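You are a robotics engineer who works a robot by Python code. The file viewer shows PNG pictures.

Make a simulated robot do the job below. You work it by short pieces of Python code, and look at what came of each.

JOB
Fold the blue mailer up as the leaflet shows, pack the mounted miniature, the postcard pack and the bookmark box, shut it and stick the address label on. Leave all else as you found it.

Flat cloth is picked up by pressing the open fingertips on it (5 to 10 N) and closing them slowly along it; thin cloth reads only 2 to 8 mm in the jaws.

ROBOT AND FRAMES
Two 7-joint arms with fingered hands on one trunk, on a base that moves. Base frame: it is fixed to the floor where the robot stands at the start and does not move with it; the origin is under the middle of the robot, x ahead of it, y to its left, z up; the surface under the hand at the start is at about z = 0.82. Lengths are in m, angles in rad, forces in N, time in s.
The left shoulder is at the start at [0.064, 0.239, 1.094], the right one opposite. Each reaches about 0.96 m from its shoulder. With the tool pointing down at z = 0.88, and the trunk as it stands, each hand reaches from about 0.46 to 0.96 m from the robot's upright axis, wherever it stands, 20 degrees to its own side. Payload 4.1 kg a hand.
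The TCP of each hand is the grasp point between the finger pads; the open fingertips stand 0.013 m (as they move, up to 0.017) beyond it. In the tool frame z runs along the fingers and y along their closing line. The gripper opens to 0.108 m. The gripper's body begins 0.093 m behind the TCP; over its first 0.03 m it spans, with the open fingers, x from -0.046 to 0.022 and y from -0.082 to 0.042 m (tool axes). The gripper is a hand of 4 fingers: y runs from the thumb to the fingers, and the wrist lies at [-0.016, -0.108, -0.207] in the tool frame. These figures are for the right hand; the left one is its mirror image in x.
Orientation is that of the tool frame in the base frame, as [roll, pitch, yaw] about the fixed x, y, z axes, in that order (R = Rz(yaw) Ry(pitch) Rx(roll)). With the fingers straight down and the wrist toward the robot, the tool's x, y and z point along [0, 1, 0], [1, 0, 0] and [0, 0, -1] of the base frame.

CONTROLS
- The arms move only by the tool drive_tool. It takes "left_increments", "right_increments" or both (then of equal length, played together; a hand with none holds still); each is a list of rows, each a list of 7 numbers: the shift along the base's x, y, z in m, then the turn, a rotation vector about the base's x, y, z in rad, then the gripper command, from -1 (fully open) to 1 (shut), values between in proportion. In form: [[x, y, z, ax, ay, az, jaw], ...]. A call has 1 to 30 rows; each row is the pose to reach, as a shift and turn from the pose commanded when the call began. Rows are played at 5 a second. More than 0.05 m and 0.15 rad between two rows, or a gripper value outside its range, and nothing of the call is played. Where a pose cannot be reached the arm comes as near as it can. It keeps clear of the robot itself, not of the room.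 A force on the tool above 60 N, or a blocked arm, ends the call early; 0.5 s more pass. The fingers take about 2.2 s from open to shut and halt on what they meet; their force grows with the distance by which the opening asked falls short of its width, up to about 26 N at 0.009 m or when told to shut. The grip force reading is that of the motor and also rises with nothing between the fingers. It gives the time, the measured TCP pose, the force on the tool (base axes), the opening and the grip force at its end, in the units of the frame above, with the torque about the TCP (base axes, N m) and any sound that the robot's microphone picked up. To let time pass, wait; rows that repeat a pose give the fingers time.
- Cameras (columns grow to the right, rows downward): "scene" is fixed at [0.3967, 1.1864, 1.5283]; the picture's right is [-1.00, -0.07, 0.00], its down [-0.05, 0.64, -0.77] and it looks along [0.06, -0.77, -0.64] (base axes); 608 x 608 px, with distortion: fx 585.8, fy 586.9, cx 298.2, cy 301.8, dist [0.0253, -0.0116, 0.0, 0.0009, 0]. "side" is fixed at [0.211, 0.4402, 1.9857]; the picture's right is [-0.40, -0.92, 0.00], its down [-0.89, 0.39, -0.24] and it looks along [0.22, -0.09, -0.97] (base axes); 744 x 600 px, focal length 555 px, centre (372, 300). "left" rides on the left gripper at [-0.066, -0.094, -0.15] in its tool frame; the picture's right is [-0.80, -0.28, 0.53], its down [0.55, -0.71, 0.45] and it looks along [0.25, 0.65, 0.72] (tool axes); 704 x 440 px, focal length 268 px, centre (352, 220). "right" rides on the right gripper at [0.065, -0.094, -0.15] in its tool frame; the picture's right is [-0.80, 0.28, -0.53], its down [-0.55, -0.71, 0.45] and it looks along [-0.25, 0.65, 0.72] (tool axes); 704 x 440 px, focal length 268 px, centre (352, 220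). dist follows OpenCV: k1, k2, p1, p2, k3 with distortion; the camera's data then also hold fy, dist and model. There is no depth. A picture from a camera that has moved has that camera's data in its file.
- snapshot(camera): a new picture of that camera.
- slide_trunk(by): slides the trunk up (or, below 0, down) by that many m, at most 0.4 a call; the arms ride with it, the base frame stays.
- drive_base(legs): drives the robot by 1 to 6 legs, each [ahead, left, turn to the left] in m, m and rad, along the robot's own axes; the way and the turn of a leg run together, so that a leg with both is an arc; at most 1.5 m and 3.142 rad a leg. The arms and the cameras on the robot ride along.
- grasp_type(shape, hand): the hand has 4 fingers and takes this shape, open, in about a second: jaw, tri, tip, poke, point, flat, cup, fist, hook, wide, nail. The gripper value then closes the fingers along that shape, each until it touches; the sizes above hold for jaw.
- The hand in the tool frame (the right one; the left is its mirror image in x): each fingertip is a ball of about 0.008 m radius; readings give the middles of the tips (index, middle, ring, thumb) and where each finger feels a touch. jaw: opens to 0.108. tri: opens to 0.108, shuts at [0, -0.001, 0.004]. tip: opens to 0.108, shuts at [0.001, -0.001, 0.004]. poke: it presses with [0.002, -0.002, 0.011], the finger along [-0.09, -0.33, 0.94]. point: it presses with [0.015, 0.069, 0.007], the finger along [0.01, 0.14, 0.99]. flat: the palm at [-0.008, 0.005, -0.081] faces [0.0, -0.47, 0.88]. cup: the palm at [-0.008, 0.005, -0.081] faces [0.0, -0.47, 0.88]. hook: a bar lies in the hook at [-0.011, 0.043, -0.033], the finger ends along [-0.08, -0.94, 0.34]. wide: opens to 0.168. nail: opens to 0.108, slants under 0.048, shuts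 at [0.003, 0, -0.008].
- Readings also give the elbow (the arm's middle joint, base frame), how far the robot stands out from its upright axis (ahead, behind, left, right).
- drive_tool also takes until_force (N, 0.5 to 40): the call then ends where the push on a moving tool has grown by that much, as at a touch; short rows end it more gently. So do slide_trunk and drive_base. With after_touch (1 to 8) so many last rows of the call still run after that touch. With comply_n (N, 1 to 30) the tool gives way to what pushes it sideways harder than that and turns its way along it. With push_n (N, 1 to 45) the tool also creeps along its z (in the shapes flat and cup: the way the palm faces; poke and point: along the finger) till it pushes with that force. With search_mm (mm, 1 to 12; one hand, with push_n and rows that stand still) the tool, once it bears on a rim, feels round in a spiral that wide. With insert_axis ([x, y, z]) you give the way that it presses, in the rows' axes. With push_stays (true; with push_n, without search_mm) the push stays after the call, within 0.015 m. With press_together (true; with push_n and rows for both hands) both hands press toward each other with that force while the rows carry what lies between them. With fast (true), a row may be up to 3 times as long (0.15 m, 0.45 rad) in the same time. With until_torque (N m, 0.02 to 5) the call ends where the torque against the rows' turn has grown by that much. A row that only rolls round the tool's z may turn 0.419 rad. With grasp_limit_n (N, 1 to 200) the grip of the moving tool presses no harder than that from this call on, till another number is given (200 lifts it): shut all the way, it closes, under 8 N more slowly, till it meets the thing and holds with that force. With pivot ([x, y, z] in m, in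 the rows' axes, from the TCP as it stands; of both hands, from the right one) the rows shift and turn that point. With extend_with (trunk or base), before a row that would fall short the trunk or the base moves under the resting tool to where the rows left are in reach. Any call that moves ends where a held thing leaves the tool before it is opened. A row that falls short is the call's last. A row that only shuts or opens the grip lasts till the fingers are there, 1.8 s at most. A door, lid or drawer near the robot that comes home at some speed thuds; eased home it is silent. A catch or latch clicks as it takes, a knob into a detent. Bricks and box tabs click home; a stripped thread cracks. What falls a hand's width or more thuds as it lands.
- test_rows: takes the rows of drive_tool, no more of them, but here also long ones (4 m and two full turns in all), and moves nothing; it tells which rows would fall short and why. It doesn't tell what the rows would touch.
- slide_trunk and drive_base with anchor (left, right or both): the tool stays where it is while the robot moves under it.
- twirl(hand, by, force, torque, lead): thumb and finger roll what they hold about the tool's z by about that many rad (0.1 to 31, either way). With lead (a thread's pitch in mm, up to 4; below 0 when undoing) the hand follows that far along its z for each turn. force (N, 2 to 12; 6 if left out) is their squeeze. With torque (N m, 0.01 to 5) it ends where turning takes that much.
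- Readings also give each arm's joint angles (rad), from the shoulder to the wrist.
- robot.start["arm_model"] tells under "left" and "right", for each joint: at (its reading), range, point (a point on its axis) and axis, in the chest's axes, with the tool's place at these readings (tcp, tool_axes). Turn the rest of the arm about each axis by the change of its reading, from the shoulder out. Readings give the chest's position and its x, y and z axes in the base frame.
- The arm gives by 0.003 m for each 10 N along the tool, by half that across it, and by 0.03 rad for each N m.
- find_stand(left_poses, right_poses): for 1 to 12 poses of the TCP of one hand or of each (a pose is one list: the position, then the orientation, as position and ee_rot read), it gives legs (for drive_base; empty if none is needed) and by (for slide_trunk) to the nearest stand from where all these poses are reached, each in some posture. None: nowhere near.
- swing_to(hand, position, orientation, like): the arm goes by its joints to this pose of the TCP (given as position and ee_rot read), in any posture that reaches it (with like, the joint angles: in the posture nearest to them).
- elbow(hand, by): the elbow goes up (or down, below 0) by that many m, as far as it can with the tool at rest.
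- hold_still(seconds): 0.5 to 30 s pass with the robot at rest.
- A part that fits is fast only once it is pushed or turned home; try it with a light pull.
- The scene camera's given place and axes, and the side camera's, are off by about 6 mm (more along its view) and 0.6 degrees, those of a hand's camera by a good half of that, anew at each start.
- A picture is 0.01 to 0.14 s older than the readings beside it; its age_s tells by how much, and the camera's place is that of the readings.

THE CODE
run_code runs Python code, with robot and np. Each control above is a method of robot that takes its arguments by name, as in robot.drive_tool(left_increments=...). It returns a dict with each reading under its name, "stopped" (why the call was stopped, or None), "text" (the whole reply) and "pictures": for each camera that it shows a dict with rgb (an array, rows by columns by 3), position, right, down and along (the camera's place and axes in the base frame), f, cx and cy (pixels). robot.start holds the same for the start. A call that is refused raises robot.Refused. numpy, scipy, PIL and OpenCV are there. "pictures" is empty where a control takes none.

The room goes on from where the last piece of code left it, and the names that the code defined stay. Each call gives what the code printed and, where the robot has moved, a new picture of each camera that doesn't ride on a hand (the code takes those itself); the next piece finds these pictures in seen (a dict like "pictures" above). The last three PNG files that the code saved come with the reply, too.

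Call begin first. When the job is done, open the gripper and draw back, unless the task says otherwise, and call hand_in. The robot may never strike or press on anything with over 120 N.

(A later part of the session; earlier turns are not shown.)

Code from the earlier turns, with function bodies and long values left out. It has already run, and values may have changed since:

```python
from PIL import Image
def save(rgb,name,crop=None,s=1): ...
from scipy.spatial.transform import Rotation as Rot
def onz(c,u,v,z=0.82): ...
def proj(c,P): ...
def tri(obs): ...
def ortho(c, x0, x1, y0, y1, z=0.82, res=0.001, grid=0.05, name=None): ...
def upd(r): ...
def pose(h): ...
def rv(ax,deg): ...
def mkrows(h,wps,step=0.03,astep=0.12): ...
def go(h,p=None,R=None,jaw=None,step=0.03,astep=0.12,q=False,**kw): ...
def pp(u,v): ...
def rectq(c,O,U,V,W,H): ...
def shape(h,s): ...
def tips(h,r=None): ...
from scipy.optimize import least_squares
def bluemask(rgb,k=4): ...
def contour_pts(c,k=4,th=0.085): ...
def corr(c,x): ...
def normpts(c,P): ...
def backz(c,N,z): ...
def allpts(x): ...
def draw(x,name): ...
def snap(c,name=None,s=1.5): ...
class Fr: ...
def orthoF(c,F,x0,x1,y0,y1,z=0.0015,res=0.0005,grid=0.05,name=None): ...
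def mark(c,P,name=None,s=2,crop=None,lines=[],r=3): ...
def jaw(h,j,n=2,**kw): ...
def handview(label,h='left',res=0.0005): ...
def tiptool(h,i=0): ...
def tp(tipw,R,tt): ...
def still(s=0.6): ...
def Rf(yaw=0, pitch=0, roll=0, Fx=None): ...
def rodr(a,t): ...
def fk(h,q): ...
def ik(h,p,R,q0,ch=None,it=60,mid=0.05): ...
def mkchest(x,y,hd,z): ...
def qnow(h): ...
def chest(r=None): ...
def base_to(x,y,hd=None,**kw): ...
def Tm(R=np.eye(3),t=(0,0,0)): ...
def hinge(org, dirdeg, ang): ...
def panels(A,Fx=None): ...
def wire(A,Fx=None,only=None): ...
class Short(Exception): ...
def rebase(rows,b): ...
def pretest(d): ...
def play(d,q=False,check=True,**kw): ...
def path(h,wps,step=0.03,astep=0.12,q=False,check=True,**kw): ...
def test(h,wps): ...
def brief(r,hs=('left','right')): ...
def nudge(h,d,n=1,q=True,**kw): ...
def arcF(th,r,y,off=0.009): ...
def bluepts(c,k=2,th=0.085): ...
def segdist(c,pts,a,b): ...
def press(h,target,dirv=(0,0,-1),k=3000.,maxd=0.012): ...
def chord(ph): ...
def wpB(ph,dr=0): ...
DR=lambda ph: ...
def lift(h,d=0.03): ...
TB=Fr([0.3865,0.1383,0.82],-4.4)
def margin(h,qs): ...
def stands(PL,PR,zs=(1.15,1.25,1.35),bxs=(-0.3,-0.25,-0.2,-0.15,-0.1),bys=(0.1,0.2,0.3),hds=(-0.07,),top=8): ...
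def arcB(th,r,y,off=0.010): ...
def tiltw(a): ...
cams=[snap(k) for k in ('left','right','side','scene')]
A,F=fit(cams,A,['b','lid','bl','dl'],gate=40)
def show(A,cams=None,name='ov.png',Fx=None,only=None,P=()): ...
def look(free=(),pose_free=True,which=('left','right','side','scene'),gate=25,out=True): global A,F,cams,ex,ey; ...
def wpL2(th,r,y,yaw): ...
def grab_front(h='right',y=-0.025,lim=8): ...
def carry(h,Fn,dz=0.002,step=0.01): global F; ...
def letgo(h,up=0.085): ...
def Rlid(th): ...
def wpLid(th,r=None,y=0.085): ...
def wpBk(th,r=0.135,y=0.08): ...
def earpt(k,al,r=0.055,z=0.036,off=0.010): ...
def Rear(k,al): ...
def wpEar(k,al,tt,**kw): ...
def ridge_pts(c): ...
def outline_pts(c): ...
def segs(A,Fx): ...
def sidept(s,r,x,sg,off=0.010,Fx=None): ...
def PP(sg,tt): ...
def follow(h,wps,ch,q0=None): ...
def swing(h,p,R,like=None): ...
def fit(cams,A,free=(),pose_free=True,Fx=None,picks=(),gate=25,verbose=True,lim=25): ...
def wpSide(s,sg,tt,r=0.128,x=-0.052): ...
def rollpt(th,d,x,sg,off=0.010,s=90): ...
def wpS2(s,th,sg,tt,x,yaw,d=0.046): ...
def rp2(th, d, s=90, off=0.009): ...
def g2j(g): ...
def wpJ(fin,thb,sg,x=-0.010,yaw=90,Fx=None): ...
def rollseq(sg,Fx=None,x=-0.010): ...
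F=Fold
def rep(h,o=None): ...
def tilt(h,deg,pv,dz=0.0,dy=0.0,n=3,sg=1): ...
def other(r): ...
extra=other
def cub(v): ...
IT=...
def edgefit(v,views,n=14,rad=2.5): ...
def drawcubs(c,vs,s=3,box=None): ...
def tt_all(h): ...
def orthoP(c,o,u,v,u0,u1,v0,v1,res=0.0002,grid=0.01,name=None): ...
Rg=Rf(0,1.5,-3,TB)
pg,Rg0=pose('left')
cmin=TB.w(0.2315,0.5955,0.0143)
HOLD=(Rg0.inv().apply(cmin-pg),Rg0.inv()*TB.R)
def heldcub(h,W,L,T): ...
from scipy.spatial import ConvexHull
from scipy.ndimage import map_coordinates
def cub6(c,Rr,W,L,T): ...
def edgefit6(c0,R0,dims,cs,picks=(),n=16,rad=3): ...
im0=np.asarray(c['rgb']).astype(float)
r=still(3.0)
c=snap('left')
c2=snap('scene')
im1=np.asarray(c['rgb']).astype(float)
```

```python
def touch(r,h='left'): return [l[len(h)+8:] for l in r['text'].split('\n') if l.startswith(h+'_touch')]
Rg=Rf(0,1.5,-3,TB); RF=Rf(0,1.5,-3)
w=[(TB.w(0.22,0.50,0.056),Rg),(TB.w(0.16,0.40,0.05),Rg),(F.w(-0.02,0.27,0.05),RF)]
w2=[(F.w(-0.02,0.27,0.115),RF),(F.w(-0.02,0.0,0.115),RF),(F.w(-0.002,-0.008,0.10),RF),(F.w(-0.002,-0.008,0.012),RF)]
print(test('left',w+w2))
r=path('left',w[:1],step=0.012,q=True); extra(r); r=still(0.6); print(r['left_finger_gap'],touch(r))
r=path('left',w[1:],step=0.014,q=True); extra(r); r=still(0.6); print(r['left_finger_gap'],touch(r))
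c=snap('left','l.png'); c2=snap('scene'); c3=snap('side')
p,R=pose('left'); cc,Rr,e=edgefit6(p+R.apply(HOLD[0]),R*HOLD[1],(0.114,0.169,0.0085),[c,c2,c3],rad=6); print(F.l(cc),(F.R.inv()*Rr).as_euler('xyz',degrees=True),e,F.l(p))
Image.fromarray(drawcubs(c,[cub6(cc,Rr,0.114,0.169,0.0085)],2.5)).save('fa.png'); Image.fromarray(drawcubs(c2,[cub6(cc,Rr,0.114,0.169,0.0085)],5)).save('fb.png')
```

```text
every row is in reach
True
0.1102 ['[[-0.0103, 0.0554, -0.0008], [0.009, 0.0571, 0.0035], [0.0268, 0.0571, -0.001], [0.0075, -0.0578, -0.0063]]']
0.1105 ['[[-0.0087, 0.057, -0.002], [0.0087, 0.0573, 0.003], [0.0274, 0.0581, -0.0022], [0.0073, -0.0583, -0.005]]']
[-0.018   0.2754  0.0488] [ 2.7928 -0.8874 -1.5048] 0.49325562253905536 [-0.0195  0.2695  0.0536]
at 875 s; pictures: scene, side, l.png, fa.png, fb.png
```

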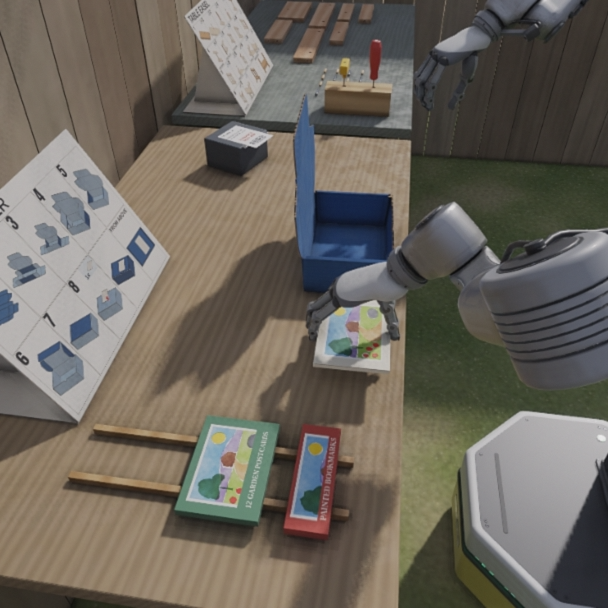

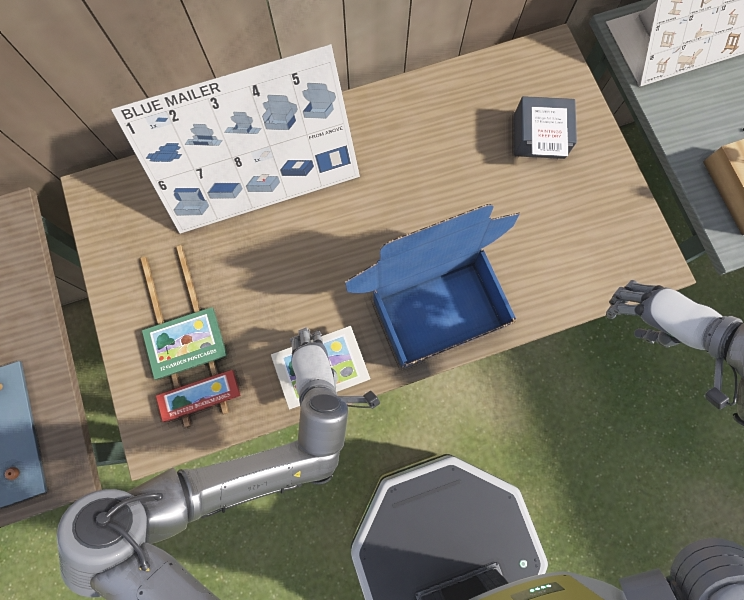

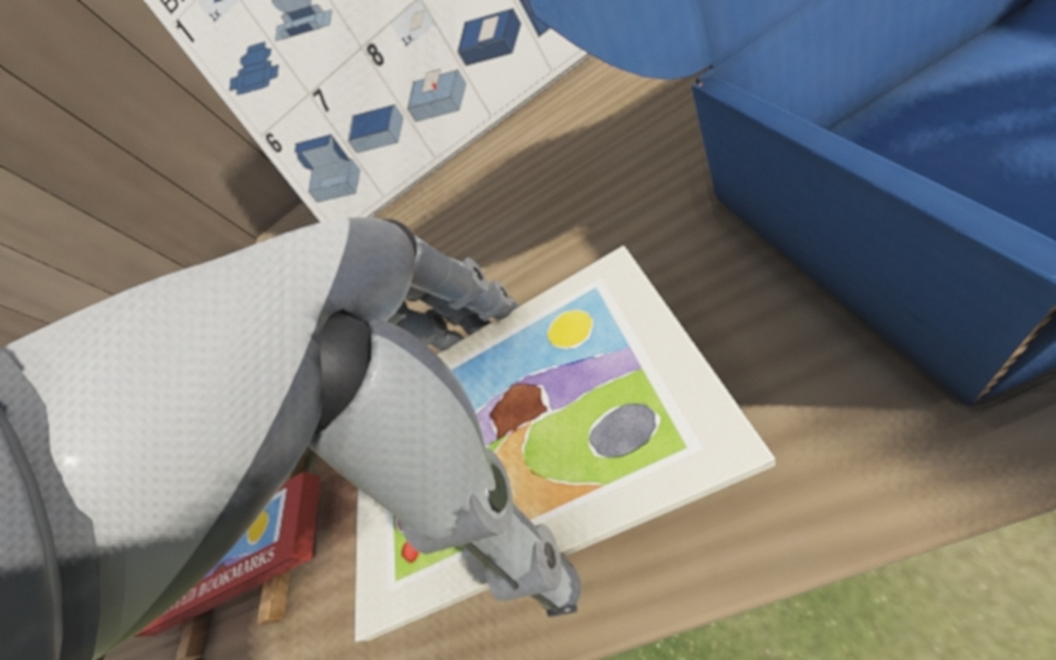

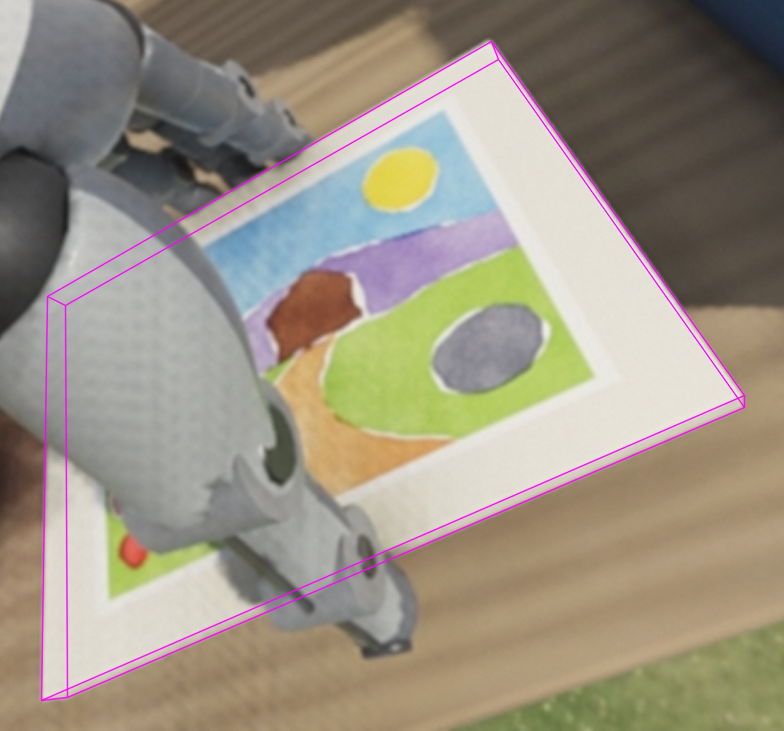

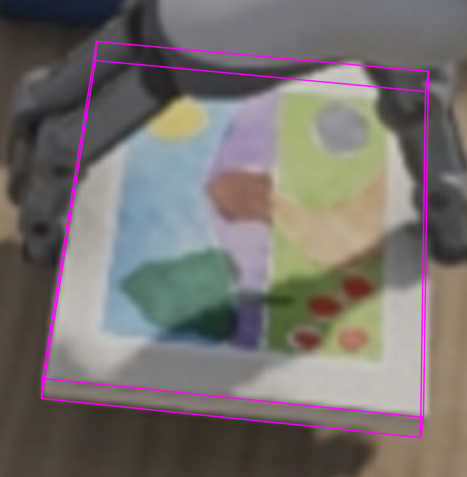

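```python
RF=Rf(0.5,1.0,-4.5)
r=path('left',[(F.w(-0.02,0.27,0.112),RF),(F.w(-0.018,0.06,0.112),RF),(F.w(-0.008,-0.006,0.11),RF)],step=0.014,q=True); extra(r); r=still(0.6); print(r['left_finger_gap'],touch(r))
look(['f','b'],pose_free=True,gate=20)
print(F.l(pose('left')[0]),[np.round(F.l(t),4) for t in tips('left')])
```

```text
0.1113 ['[[-0.0083, 0.0568, -0.0028], [0.0088, 0.0575, 0.0032], [0.0268, 0.0574, -0.0009], [0.0071, -0.0577, -0.005]]']
fit: o [0.3769 0.2039 0.82  ] deg -1.69 {'f': 88.3, 'b': 86.6} median px 0.85 n [430, 305, 210, 141]
[-0.0061 -0.0046  0.1075] [array([ 0.0571, -0.0128,  0.1071]), array([0.0573, 0.0058, 0.1057]), array([0.0574, 0.0234, 0.1089]), array([-0.0709,  0.0036,  0.1043])]
at 882 s; pictures: scene, side, ov1.png, ov2.png
```

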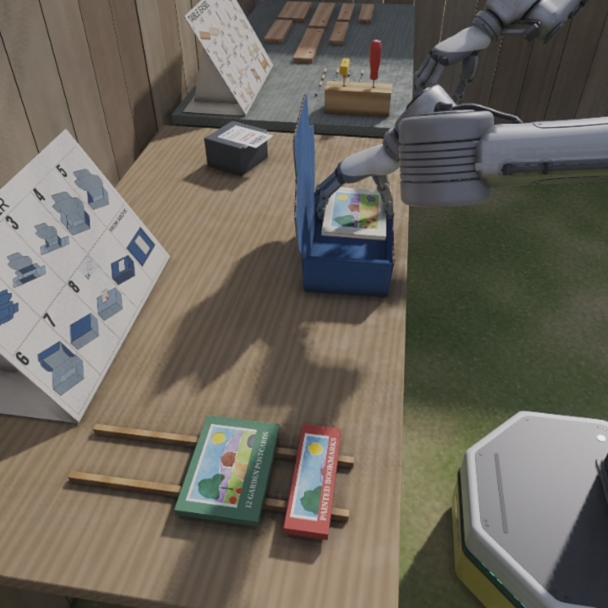

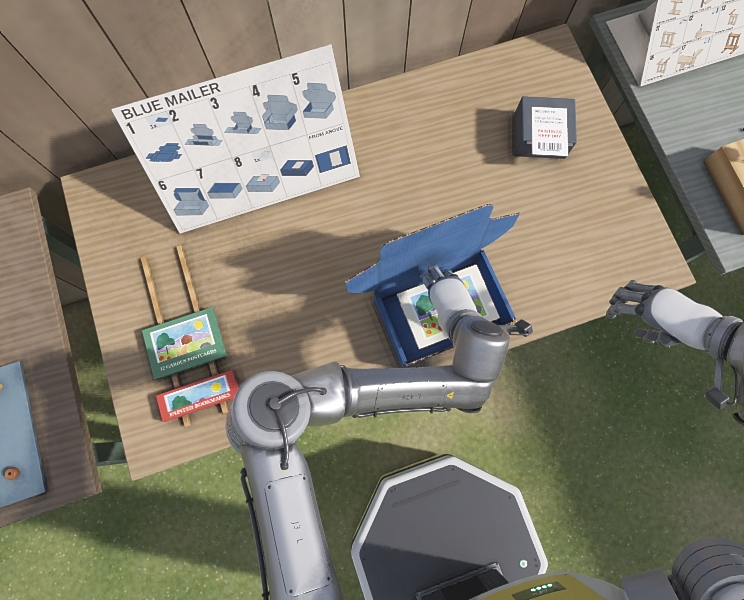

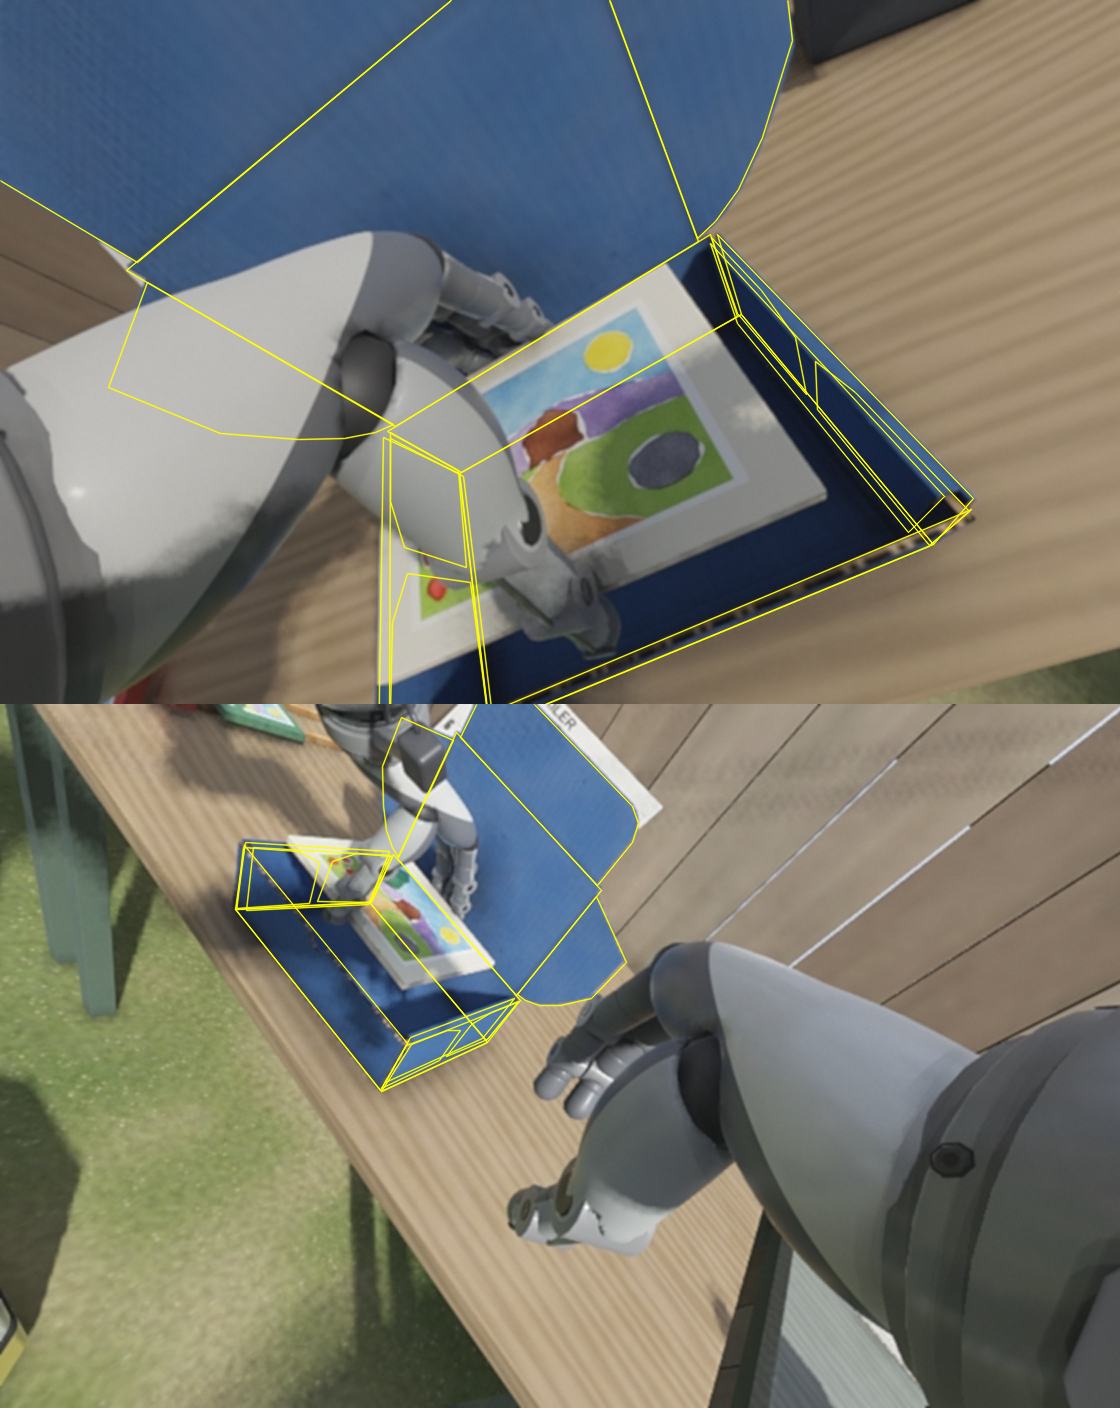

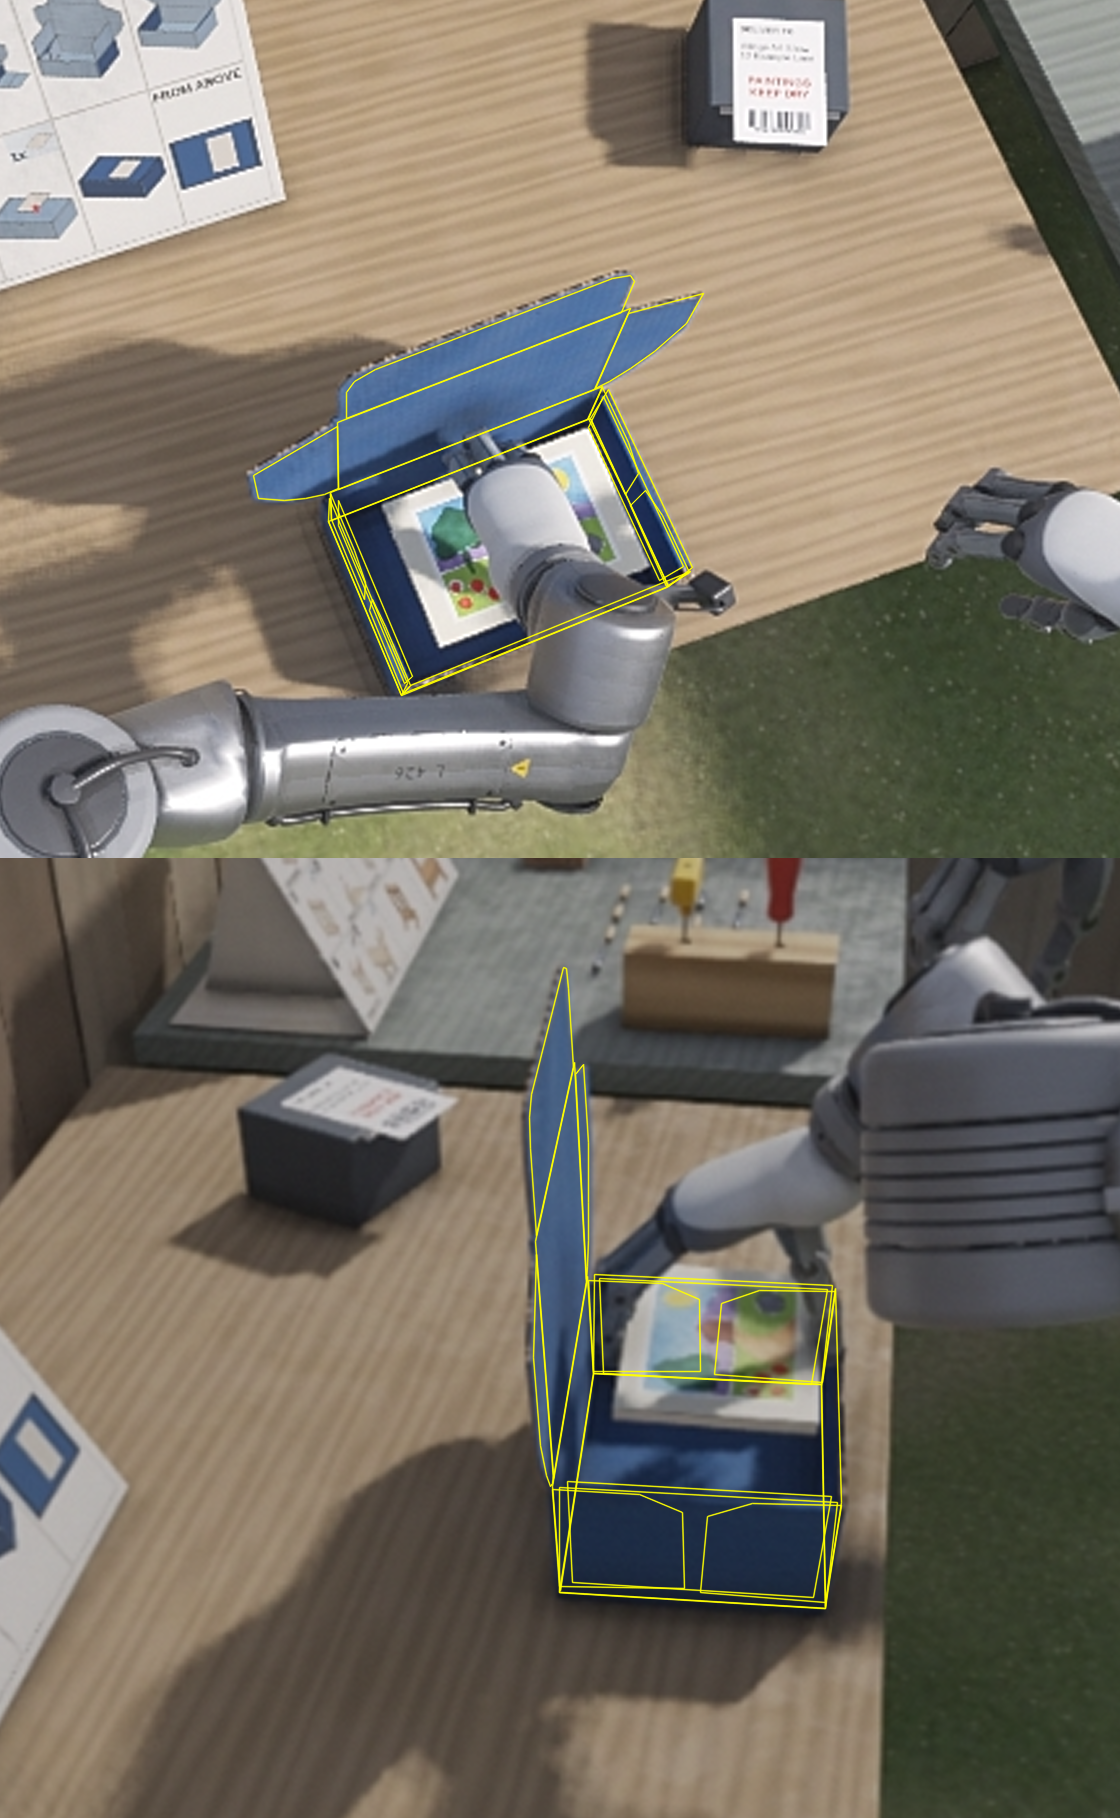

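```python
r=path('left',[(F.w(-0.001,-0.006,0.10),RF)],step=0.004,q=True)
for z in (0.07,0.045,0.025):
    r=path('left',[(F.w(-0.001,-0.006,z),RF)],step=0.005,until_force=3,q=True); extra(r); st=r['stopped']; r=still(0.5); print(F.l(pose('left')[0]),r['left_mean force'] if 'left_mean force' in r else r['left_force'],r['left_finger_gap'],touch(r))
    if st: break
look([],pose_free=True,gate=15,out=False); show(A,cams[:2],'ov1.png')
save(np.asarray(cams[3]['rgb'])[150:310,270:430],'crop.png',s=5)
```

```text
[ 0.0003 -0.0063  0.0695] [-0.13, -0.14, -0.49] 0.112 ['[[-0.0097, 0.0573, -0.0021], [0.0087, 0.057, 0.0026], [0.0277, 0.058, -0.0007], [0.0075, -0.058, -0.005]]']
[-0.0007 -0.0037  0.0455] [0.0, 0.37, -0.37] 0.1113 ['[[-0.0096, 0.0567, -0.0018], [0.0094, 0.0573, 0.0033], [0.0272, 0.0584, -0.0001], [0.0069, -0.0577, -0.0053]]']
[-0.0018 -0.0072  0.0252] [0.62, 0.15, -0.69] 0.1112 ['[[-0.009, 0.0574, -0.0015], [0.01, 0.057, 0.0049], [0.0269, 0.0584, -0.0002], [0.0073, -0.0582, -0.0044]]']
fit: o [0.3779 0.2044 0.82  ] deg -1.62 {} median px 0.77 n [672, 356, 201, 170]
at 889 s; pictures: scene, side, ov1.png, crop.png
```

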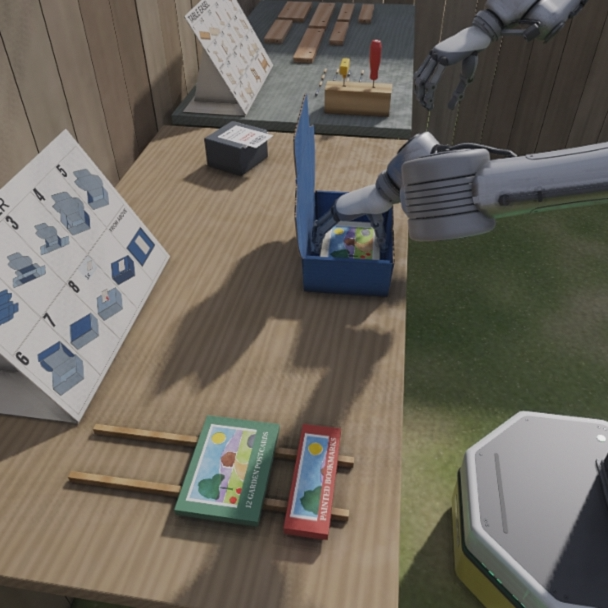

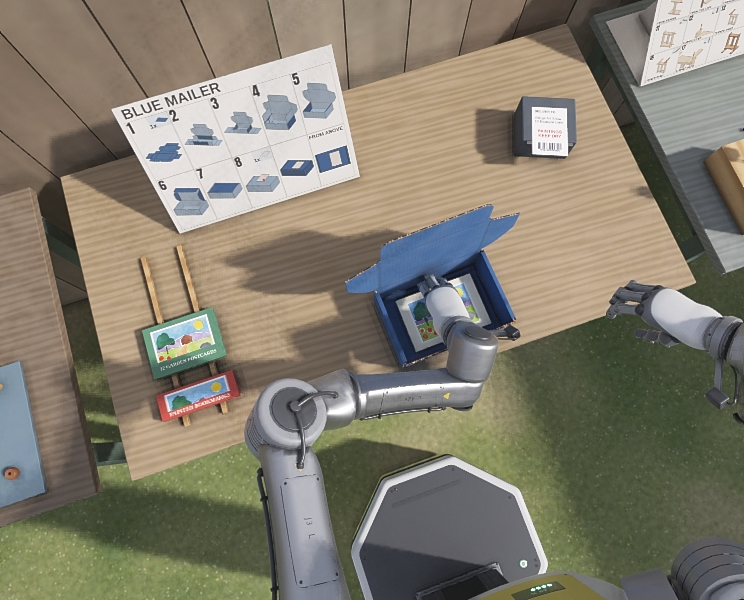

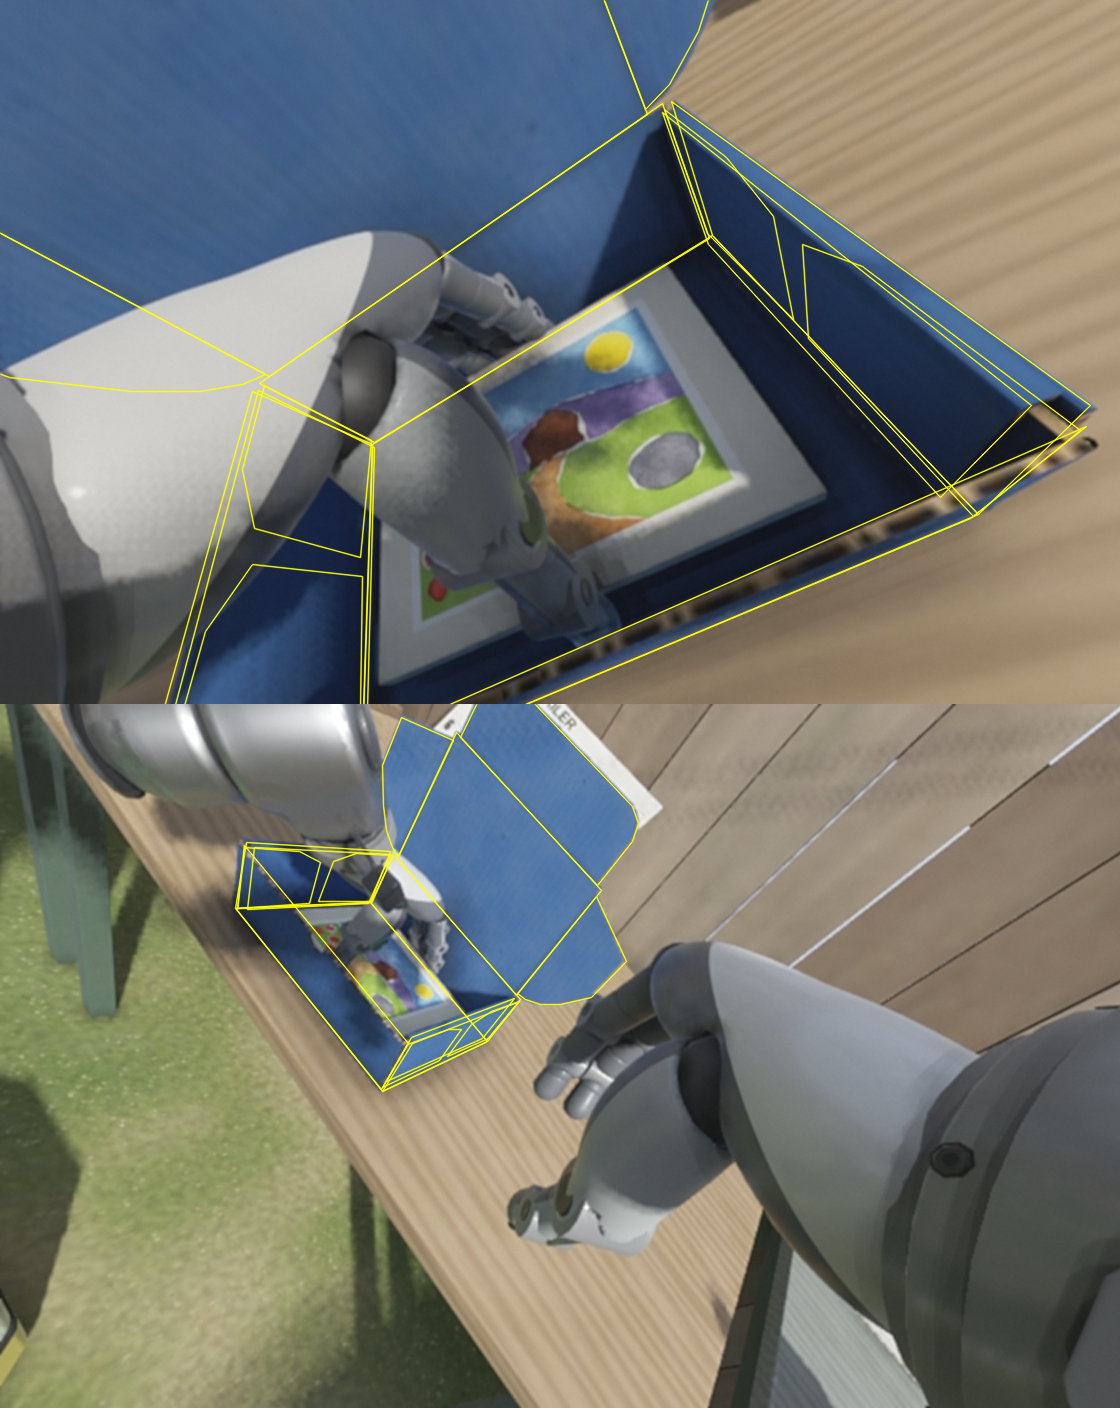

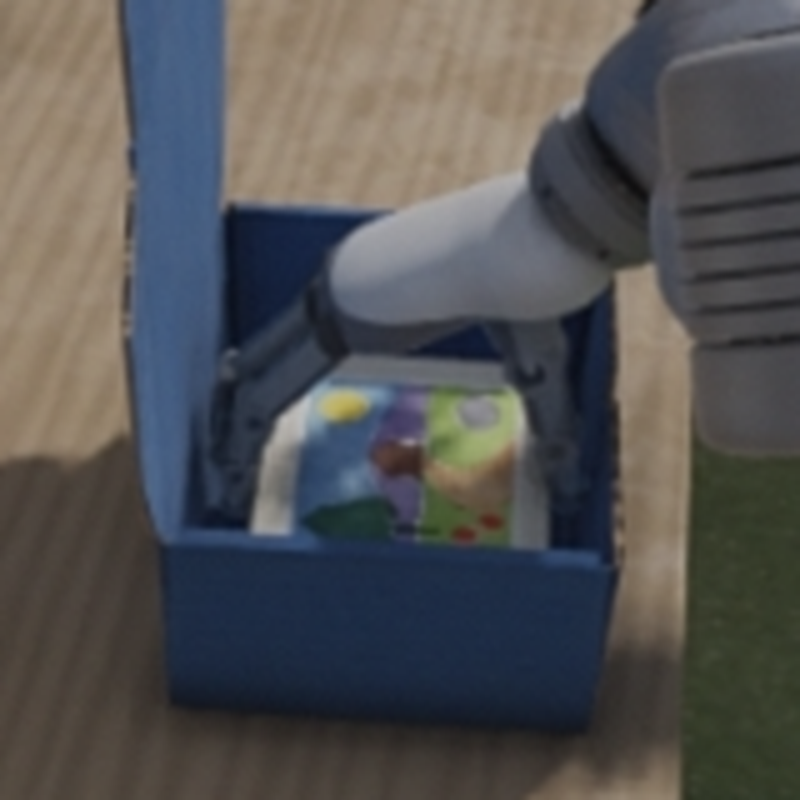

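```python
r=path('left',[(F.w(-0.002,-0.006,0.0135),RF)],step=0.002,until_force=2.5,q=True); extra(r); r=still(0.5); print(F.l(pose('left')[0]),r['left_mean force'],r['left_finger_gap'],touch(r))
r=jaw('left',-0.44,5); extra(r); r=still(0.8); extra(r); print(F.l(pose('left')[0]),r['left_mean force'],r['left_finger_gap'],touch(r))
c=snap('left','l.png')
```

```text
t=891.0 stopped=stopped in row 6 (left hand): the force on the tool changed by as much as was asked; the c
 left pF=[-0.0022 -0.0062  0.015 ] F=[0.3, -0.2, 0.2] T=[0.02, -0.07, 0.01] gap=0.1111 ff=12.0 q=[ 1.32  0.25 -1.77  1.64  0.55 -1.29  2.1 ]
  | left_touch: [[-0.0093, 0.0574, -0.002], [0.0101, 0.0593, 0.0042], [0.0271, 0.0589, -0.0005], [0.0072, -0.0581, -0.0052]]
  !! stopped in row 6 (left hand): the force on the tool changed by as much as was asked; the commanded pose now lies on the row's line, as far along as the tool got
[-0.0022 -0.0062  0.015 ] [-0.17, 0.25, 0.22] 0.1111 ['[[-0.0088, 0.0576, -0.0019], [0.0093, 0.0591, 0.0063], [0.0271, 0.0581, 0.0], [0.0066, -0.0577, -0.0055]]']
[-0.0017 -0.0057  0.0162] [1.12, 0.02, 1.86] 0.1139 ['[[-0.0082, 0.0518, 0.0067], [0.0146, 0.0622, 0.0124], -, [0.0055, -0.0732, -0.0022]]']
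at 895 s; pictures: scene, side, l.png
```

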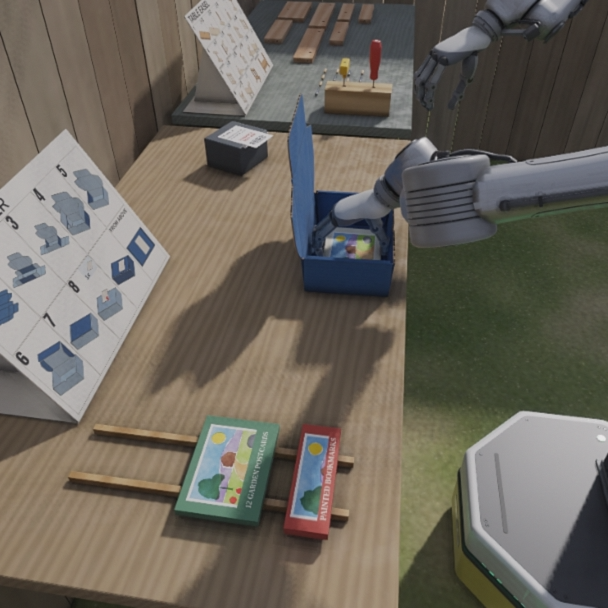

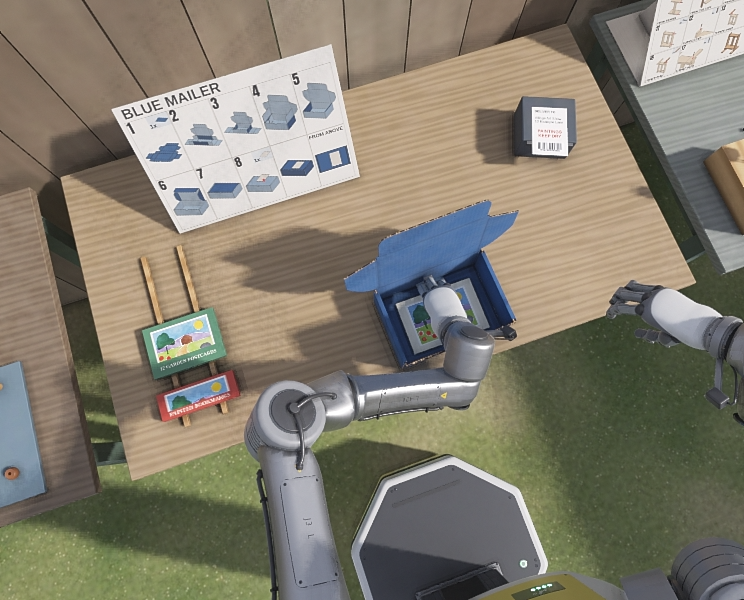

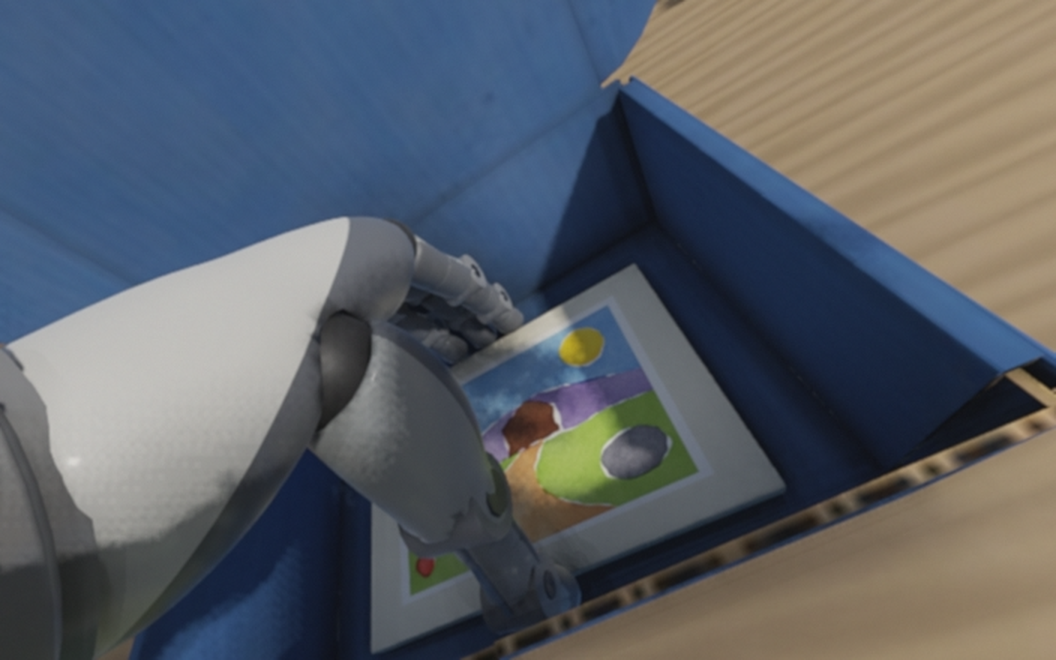

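```python
r=nudge('left',[0,0,0.011],5); extra(r); r=still(1.0); print(F.l(pose('left')[0]),r['left_mean force'],r['left_finger_gap'],touch(r))
c=snap('left','l.png',s=1.3); save(np.asarray(snap('scene')['rgb'])[150:310,270:430],'crop.png',s=5)
```

```text
[-0.0031 -0.006   0.0263] [0.17, -0.01, 0.36] 0.1221 ['[-, [0.0094, 0.0827, -0.0161], -, [0.0033, -0.0745, -0.0025]]']
at 897 s; pictures: scene, side, l.png, crop.png
```

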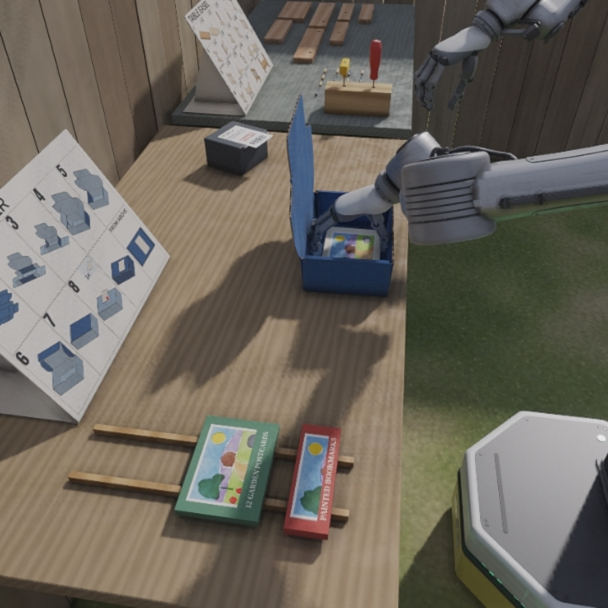

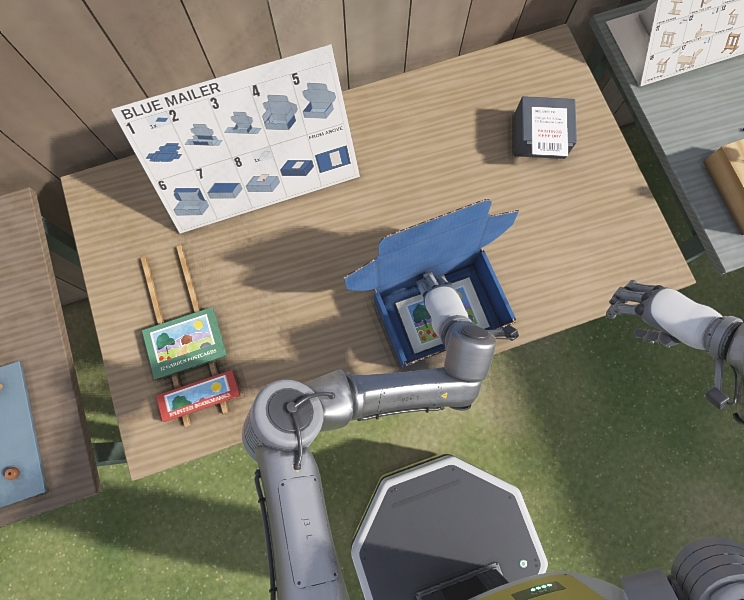

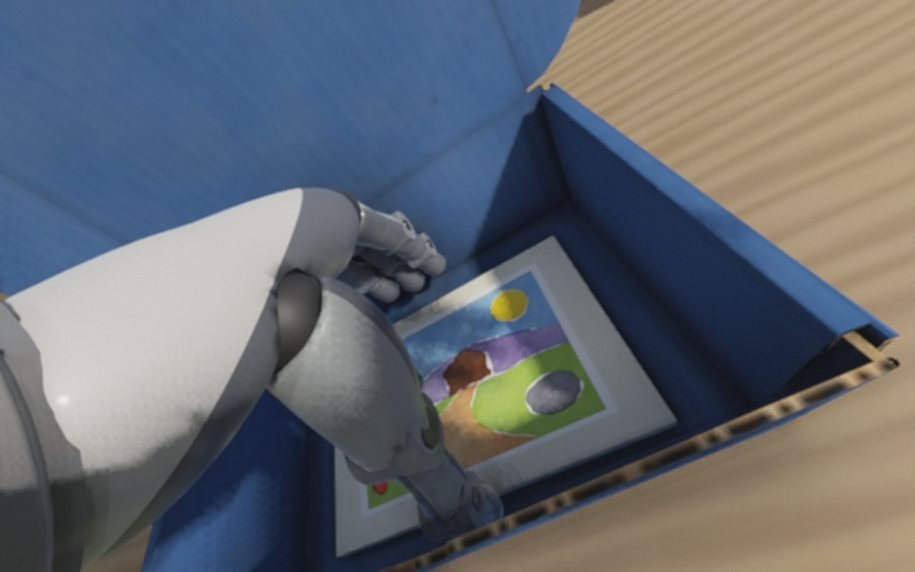

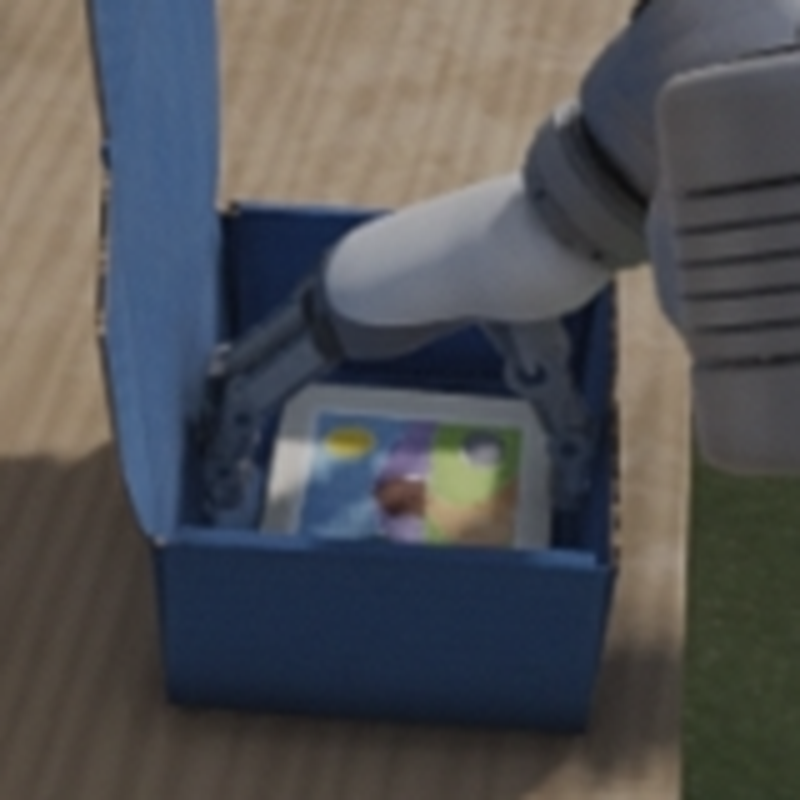

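```python
nudge('left',[0,0,0.006],3); jaw('left',-0.2,3); r=still(0.5); print(touch(r))
path('left',[(F.w(-0.005,-0.006,0.12),RF)],step=0.012,q=True)
look(['f','b','lid'],pose_free=True,gate=15,out=False)
Rg=Rf(0,1.0,-3,TB)
path('left',[(F.w(-0.025,0.1,0.13),RF),(F.w(-0.02,0.3,0.13),RF,-0.5),(TB.w(0.102,0.589,0.11),Rg),(TB.w(0.102,0.589,0.05),Rg)],step=0.03,q=True); still()
print([np.round(TB.l(t),4) for t in tips('left')])
c=snap('left'); Image.fromarray(drawcubs(c,[cub(IT['book']),cub(IT['post'])],2)).save('fa.png')
orthoF(c,TB,0.0,0.18,0.50,0.62,z=0.0255,res=0.0002,grid=0.01,name='o1.png')
```

```text
['[-, [0.0096, 0.083, -0.0162], -, [0.0038, -0.0755, -0.0025]]']
fit: o [0.3639 0.2062 0.82  ] deg -4.34 {'f': 96.4, 'b': 77.1, 'lid': 5.6} median px 0.68 n [372, 374, 289, 194]
[array([0.1723, 0.583 , 0.0495]), array([0.174 , 0.6011, 0.0501]), array([0.1754, 0.6189, 0.0543]), array([0.0331, 0.5983, 0.0505])]
at 916 s; pictures: scene, side, fa.png, o1.png
```

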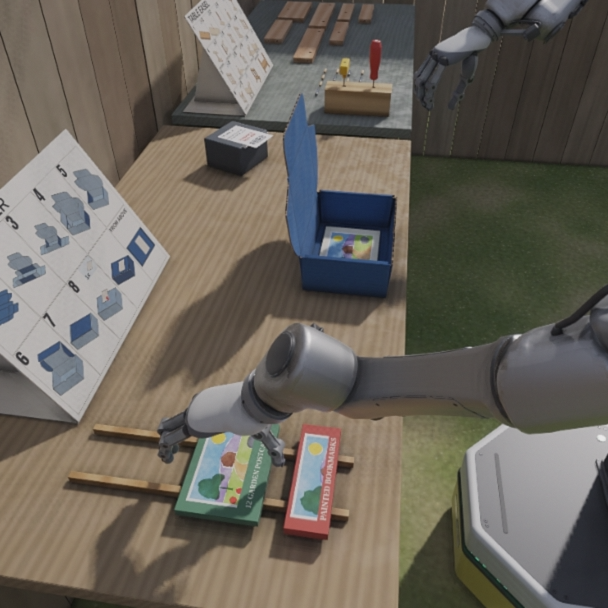

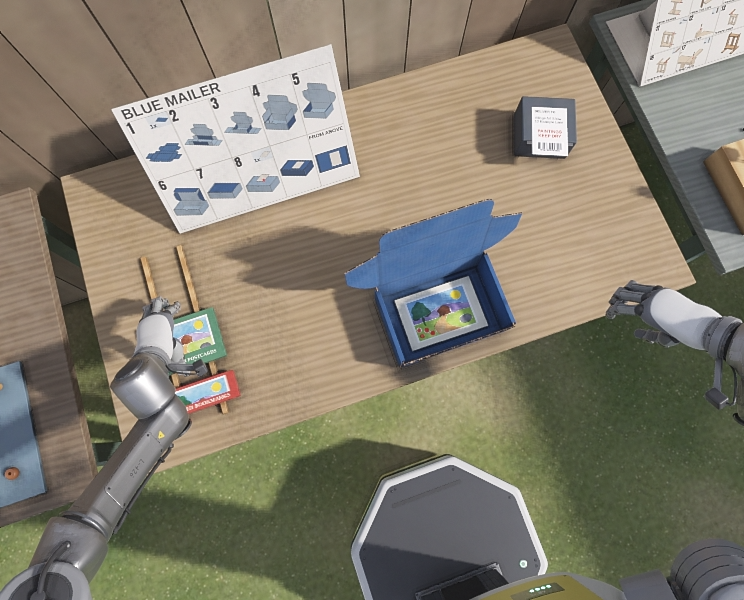

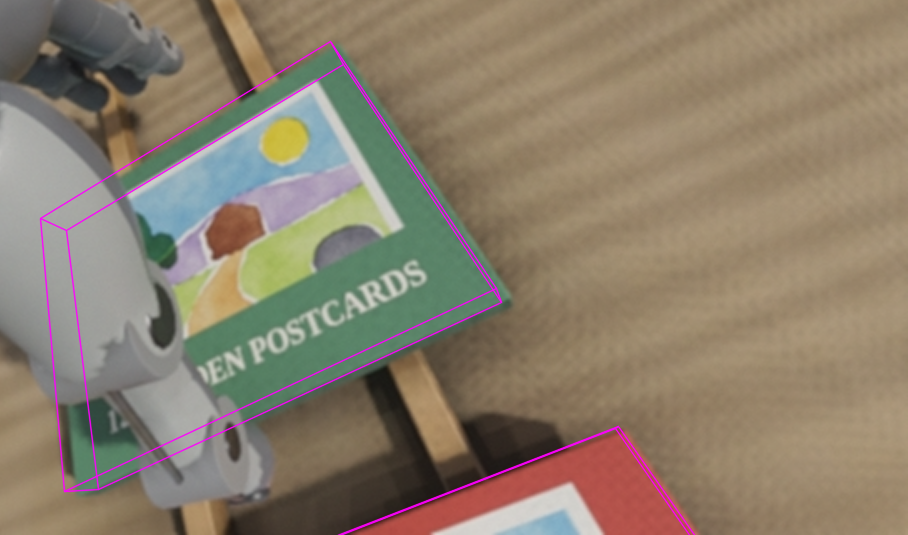

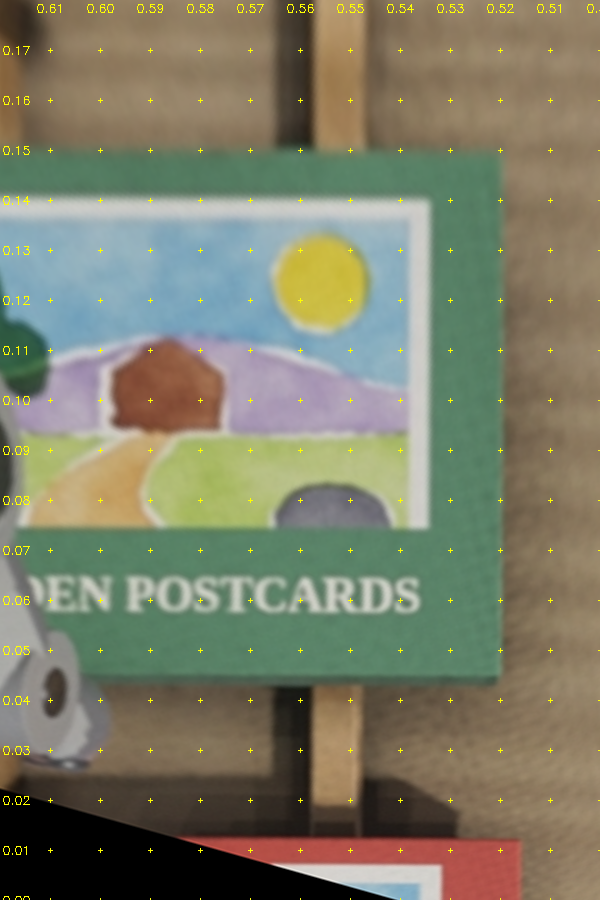

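```python
A.update(f=87,b=84,lid=-1); F=Fr([0.375,0.205,0.82],-4)
look(['b','lid'],pose_free=True,gate=12,which=('right','side','scene'),out=False); show(A,cams[1:],'ov2.png')
Rg=Rf(0,1.0,-3,TB)
r=path('left',[(TB.w(0.099,0.589,0.04),Rg),(TB.w(0.099,0.589,0.0235),Rg)],step=0.004,until_force=3,q=True); r=still(0.6)
print(TB.l(pose('left')[0]),r['left_force'],[np.round(TB.l(t),4) for t in tips('left')],touch(r))
r=jaw('left',0.3,6,grasp_limit_n=12); extra(r); r=still(0.8)
print(r['left_finger_gap'],r['left_finger_force'],r['left_force'],[np.round(TB.l(t),4) for t in tips('left')],touch(r))
pg,Rg0=pose('left'); tt=[TB.l(t) for t in tips('left')]; HOLD=(Rg0.inv().apply(TB.w((tt[1][0]+tt[3][0])/2,0.5955,0.018)-pg),Rg0.inv()*TB.R)
r=nudge('left',[0,0,0.010],4); extra(r); r=still(1.0); print(r['left_finger_gap'],r['left_mean force'],touch(r))
r=nudge('left',[0,0,0.025],4); extra(r); r=still(2.0); print(r['left_finger_gap'],r['left_mean force'],touch(r))
c=snap('left'); Image.fromarray(drawcubs(c,[heldcub('left',0.105,0.15,0.016)],2.5)).save('fa.png')
```

```text
fit: o [0.3639 0.2063 0.82  ] deg -4.40 {'b': 77.2, 'lid': 5.2} median px 0.95 n [396, 308, 247]
[0.0993 0.5883 0.0231] [0.3, 0.8, -0.6] [array([0.1682, 0.5797, 0.024 ]), array([0.1701, 0.5979, 0.0246]), array([0.1715, 0.6156, 0.0288]), array([0.0291, 0.5961, 0.024 ])] []
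0.0986 12.1 [-0.2, 1.4, 1.4] [array([0.1532, 0.5796, 0.0194]), array([0.1543, 0.5973, 0.0204]), array([0.1532, 0.6143, 0.0233]), array([0.0338, 0.5958, 0.0219])] ['[[-0.008, 0.0486, 0.0003], [0.0108, 0.0492, 0.0036], [0.0263, 0.0486, -0.0003], [0.0076, -0.0586, -0.0013]]']
0.0983 [0.04, -0.19, -1.07] ['[[-0.0081, 0.0476, 0.0013], [0.0103, 0.0488, 0.0035], [0.0268, 0.0486, -0.0006], [0.0081, -0.0588, -0.0004]]']
0.0998 [0.09, 0.03, -1.18] ['[[-0.0086, 0.0481, 0.0026], [0.0086, 0.0478, 0.0043], [0.0274, 0.0489, -0.0003], [0.0083, -0.0593, -0.0002]]']
at 927 s; pictures: scene, side, ov2.png, fa.png
```

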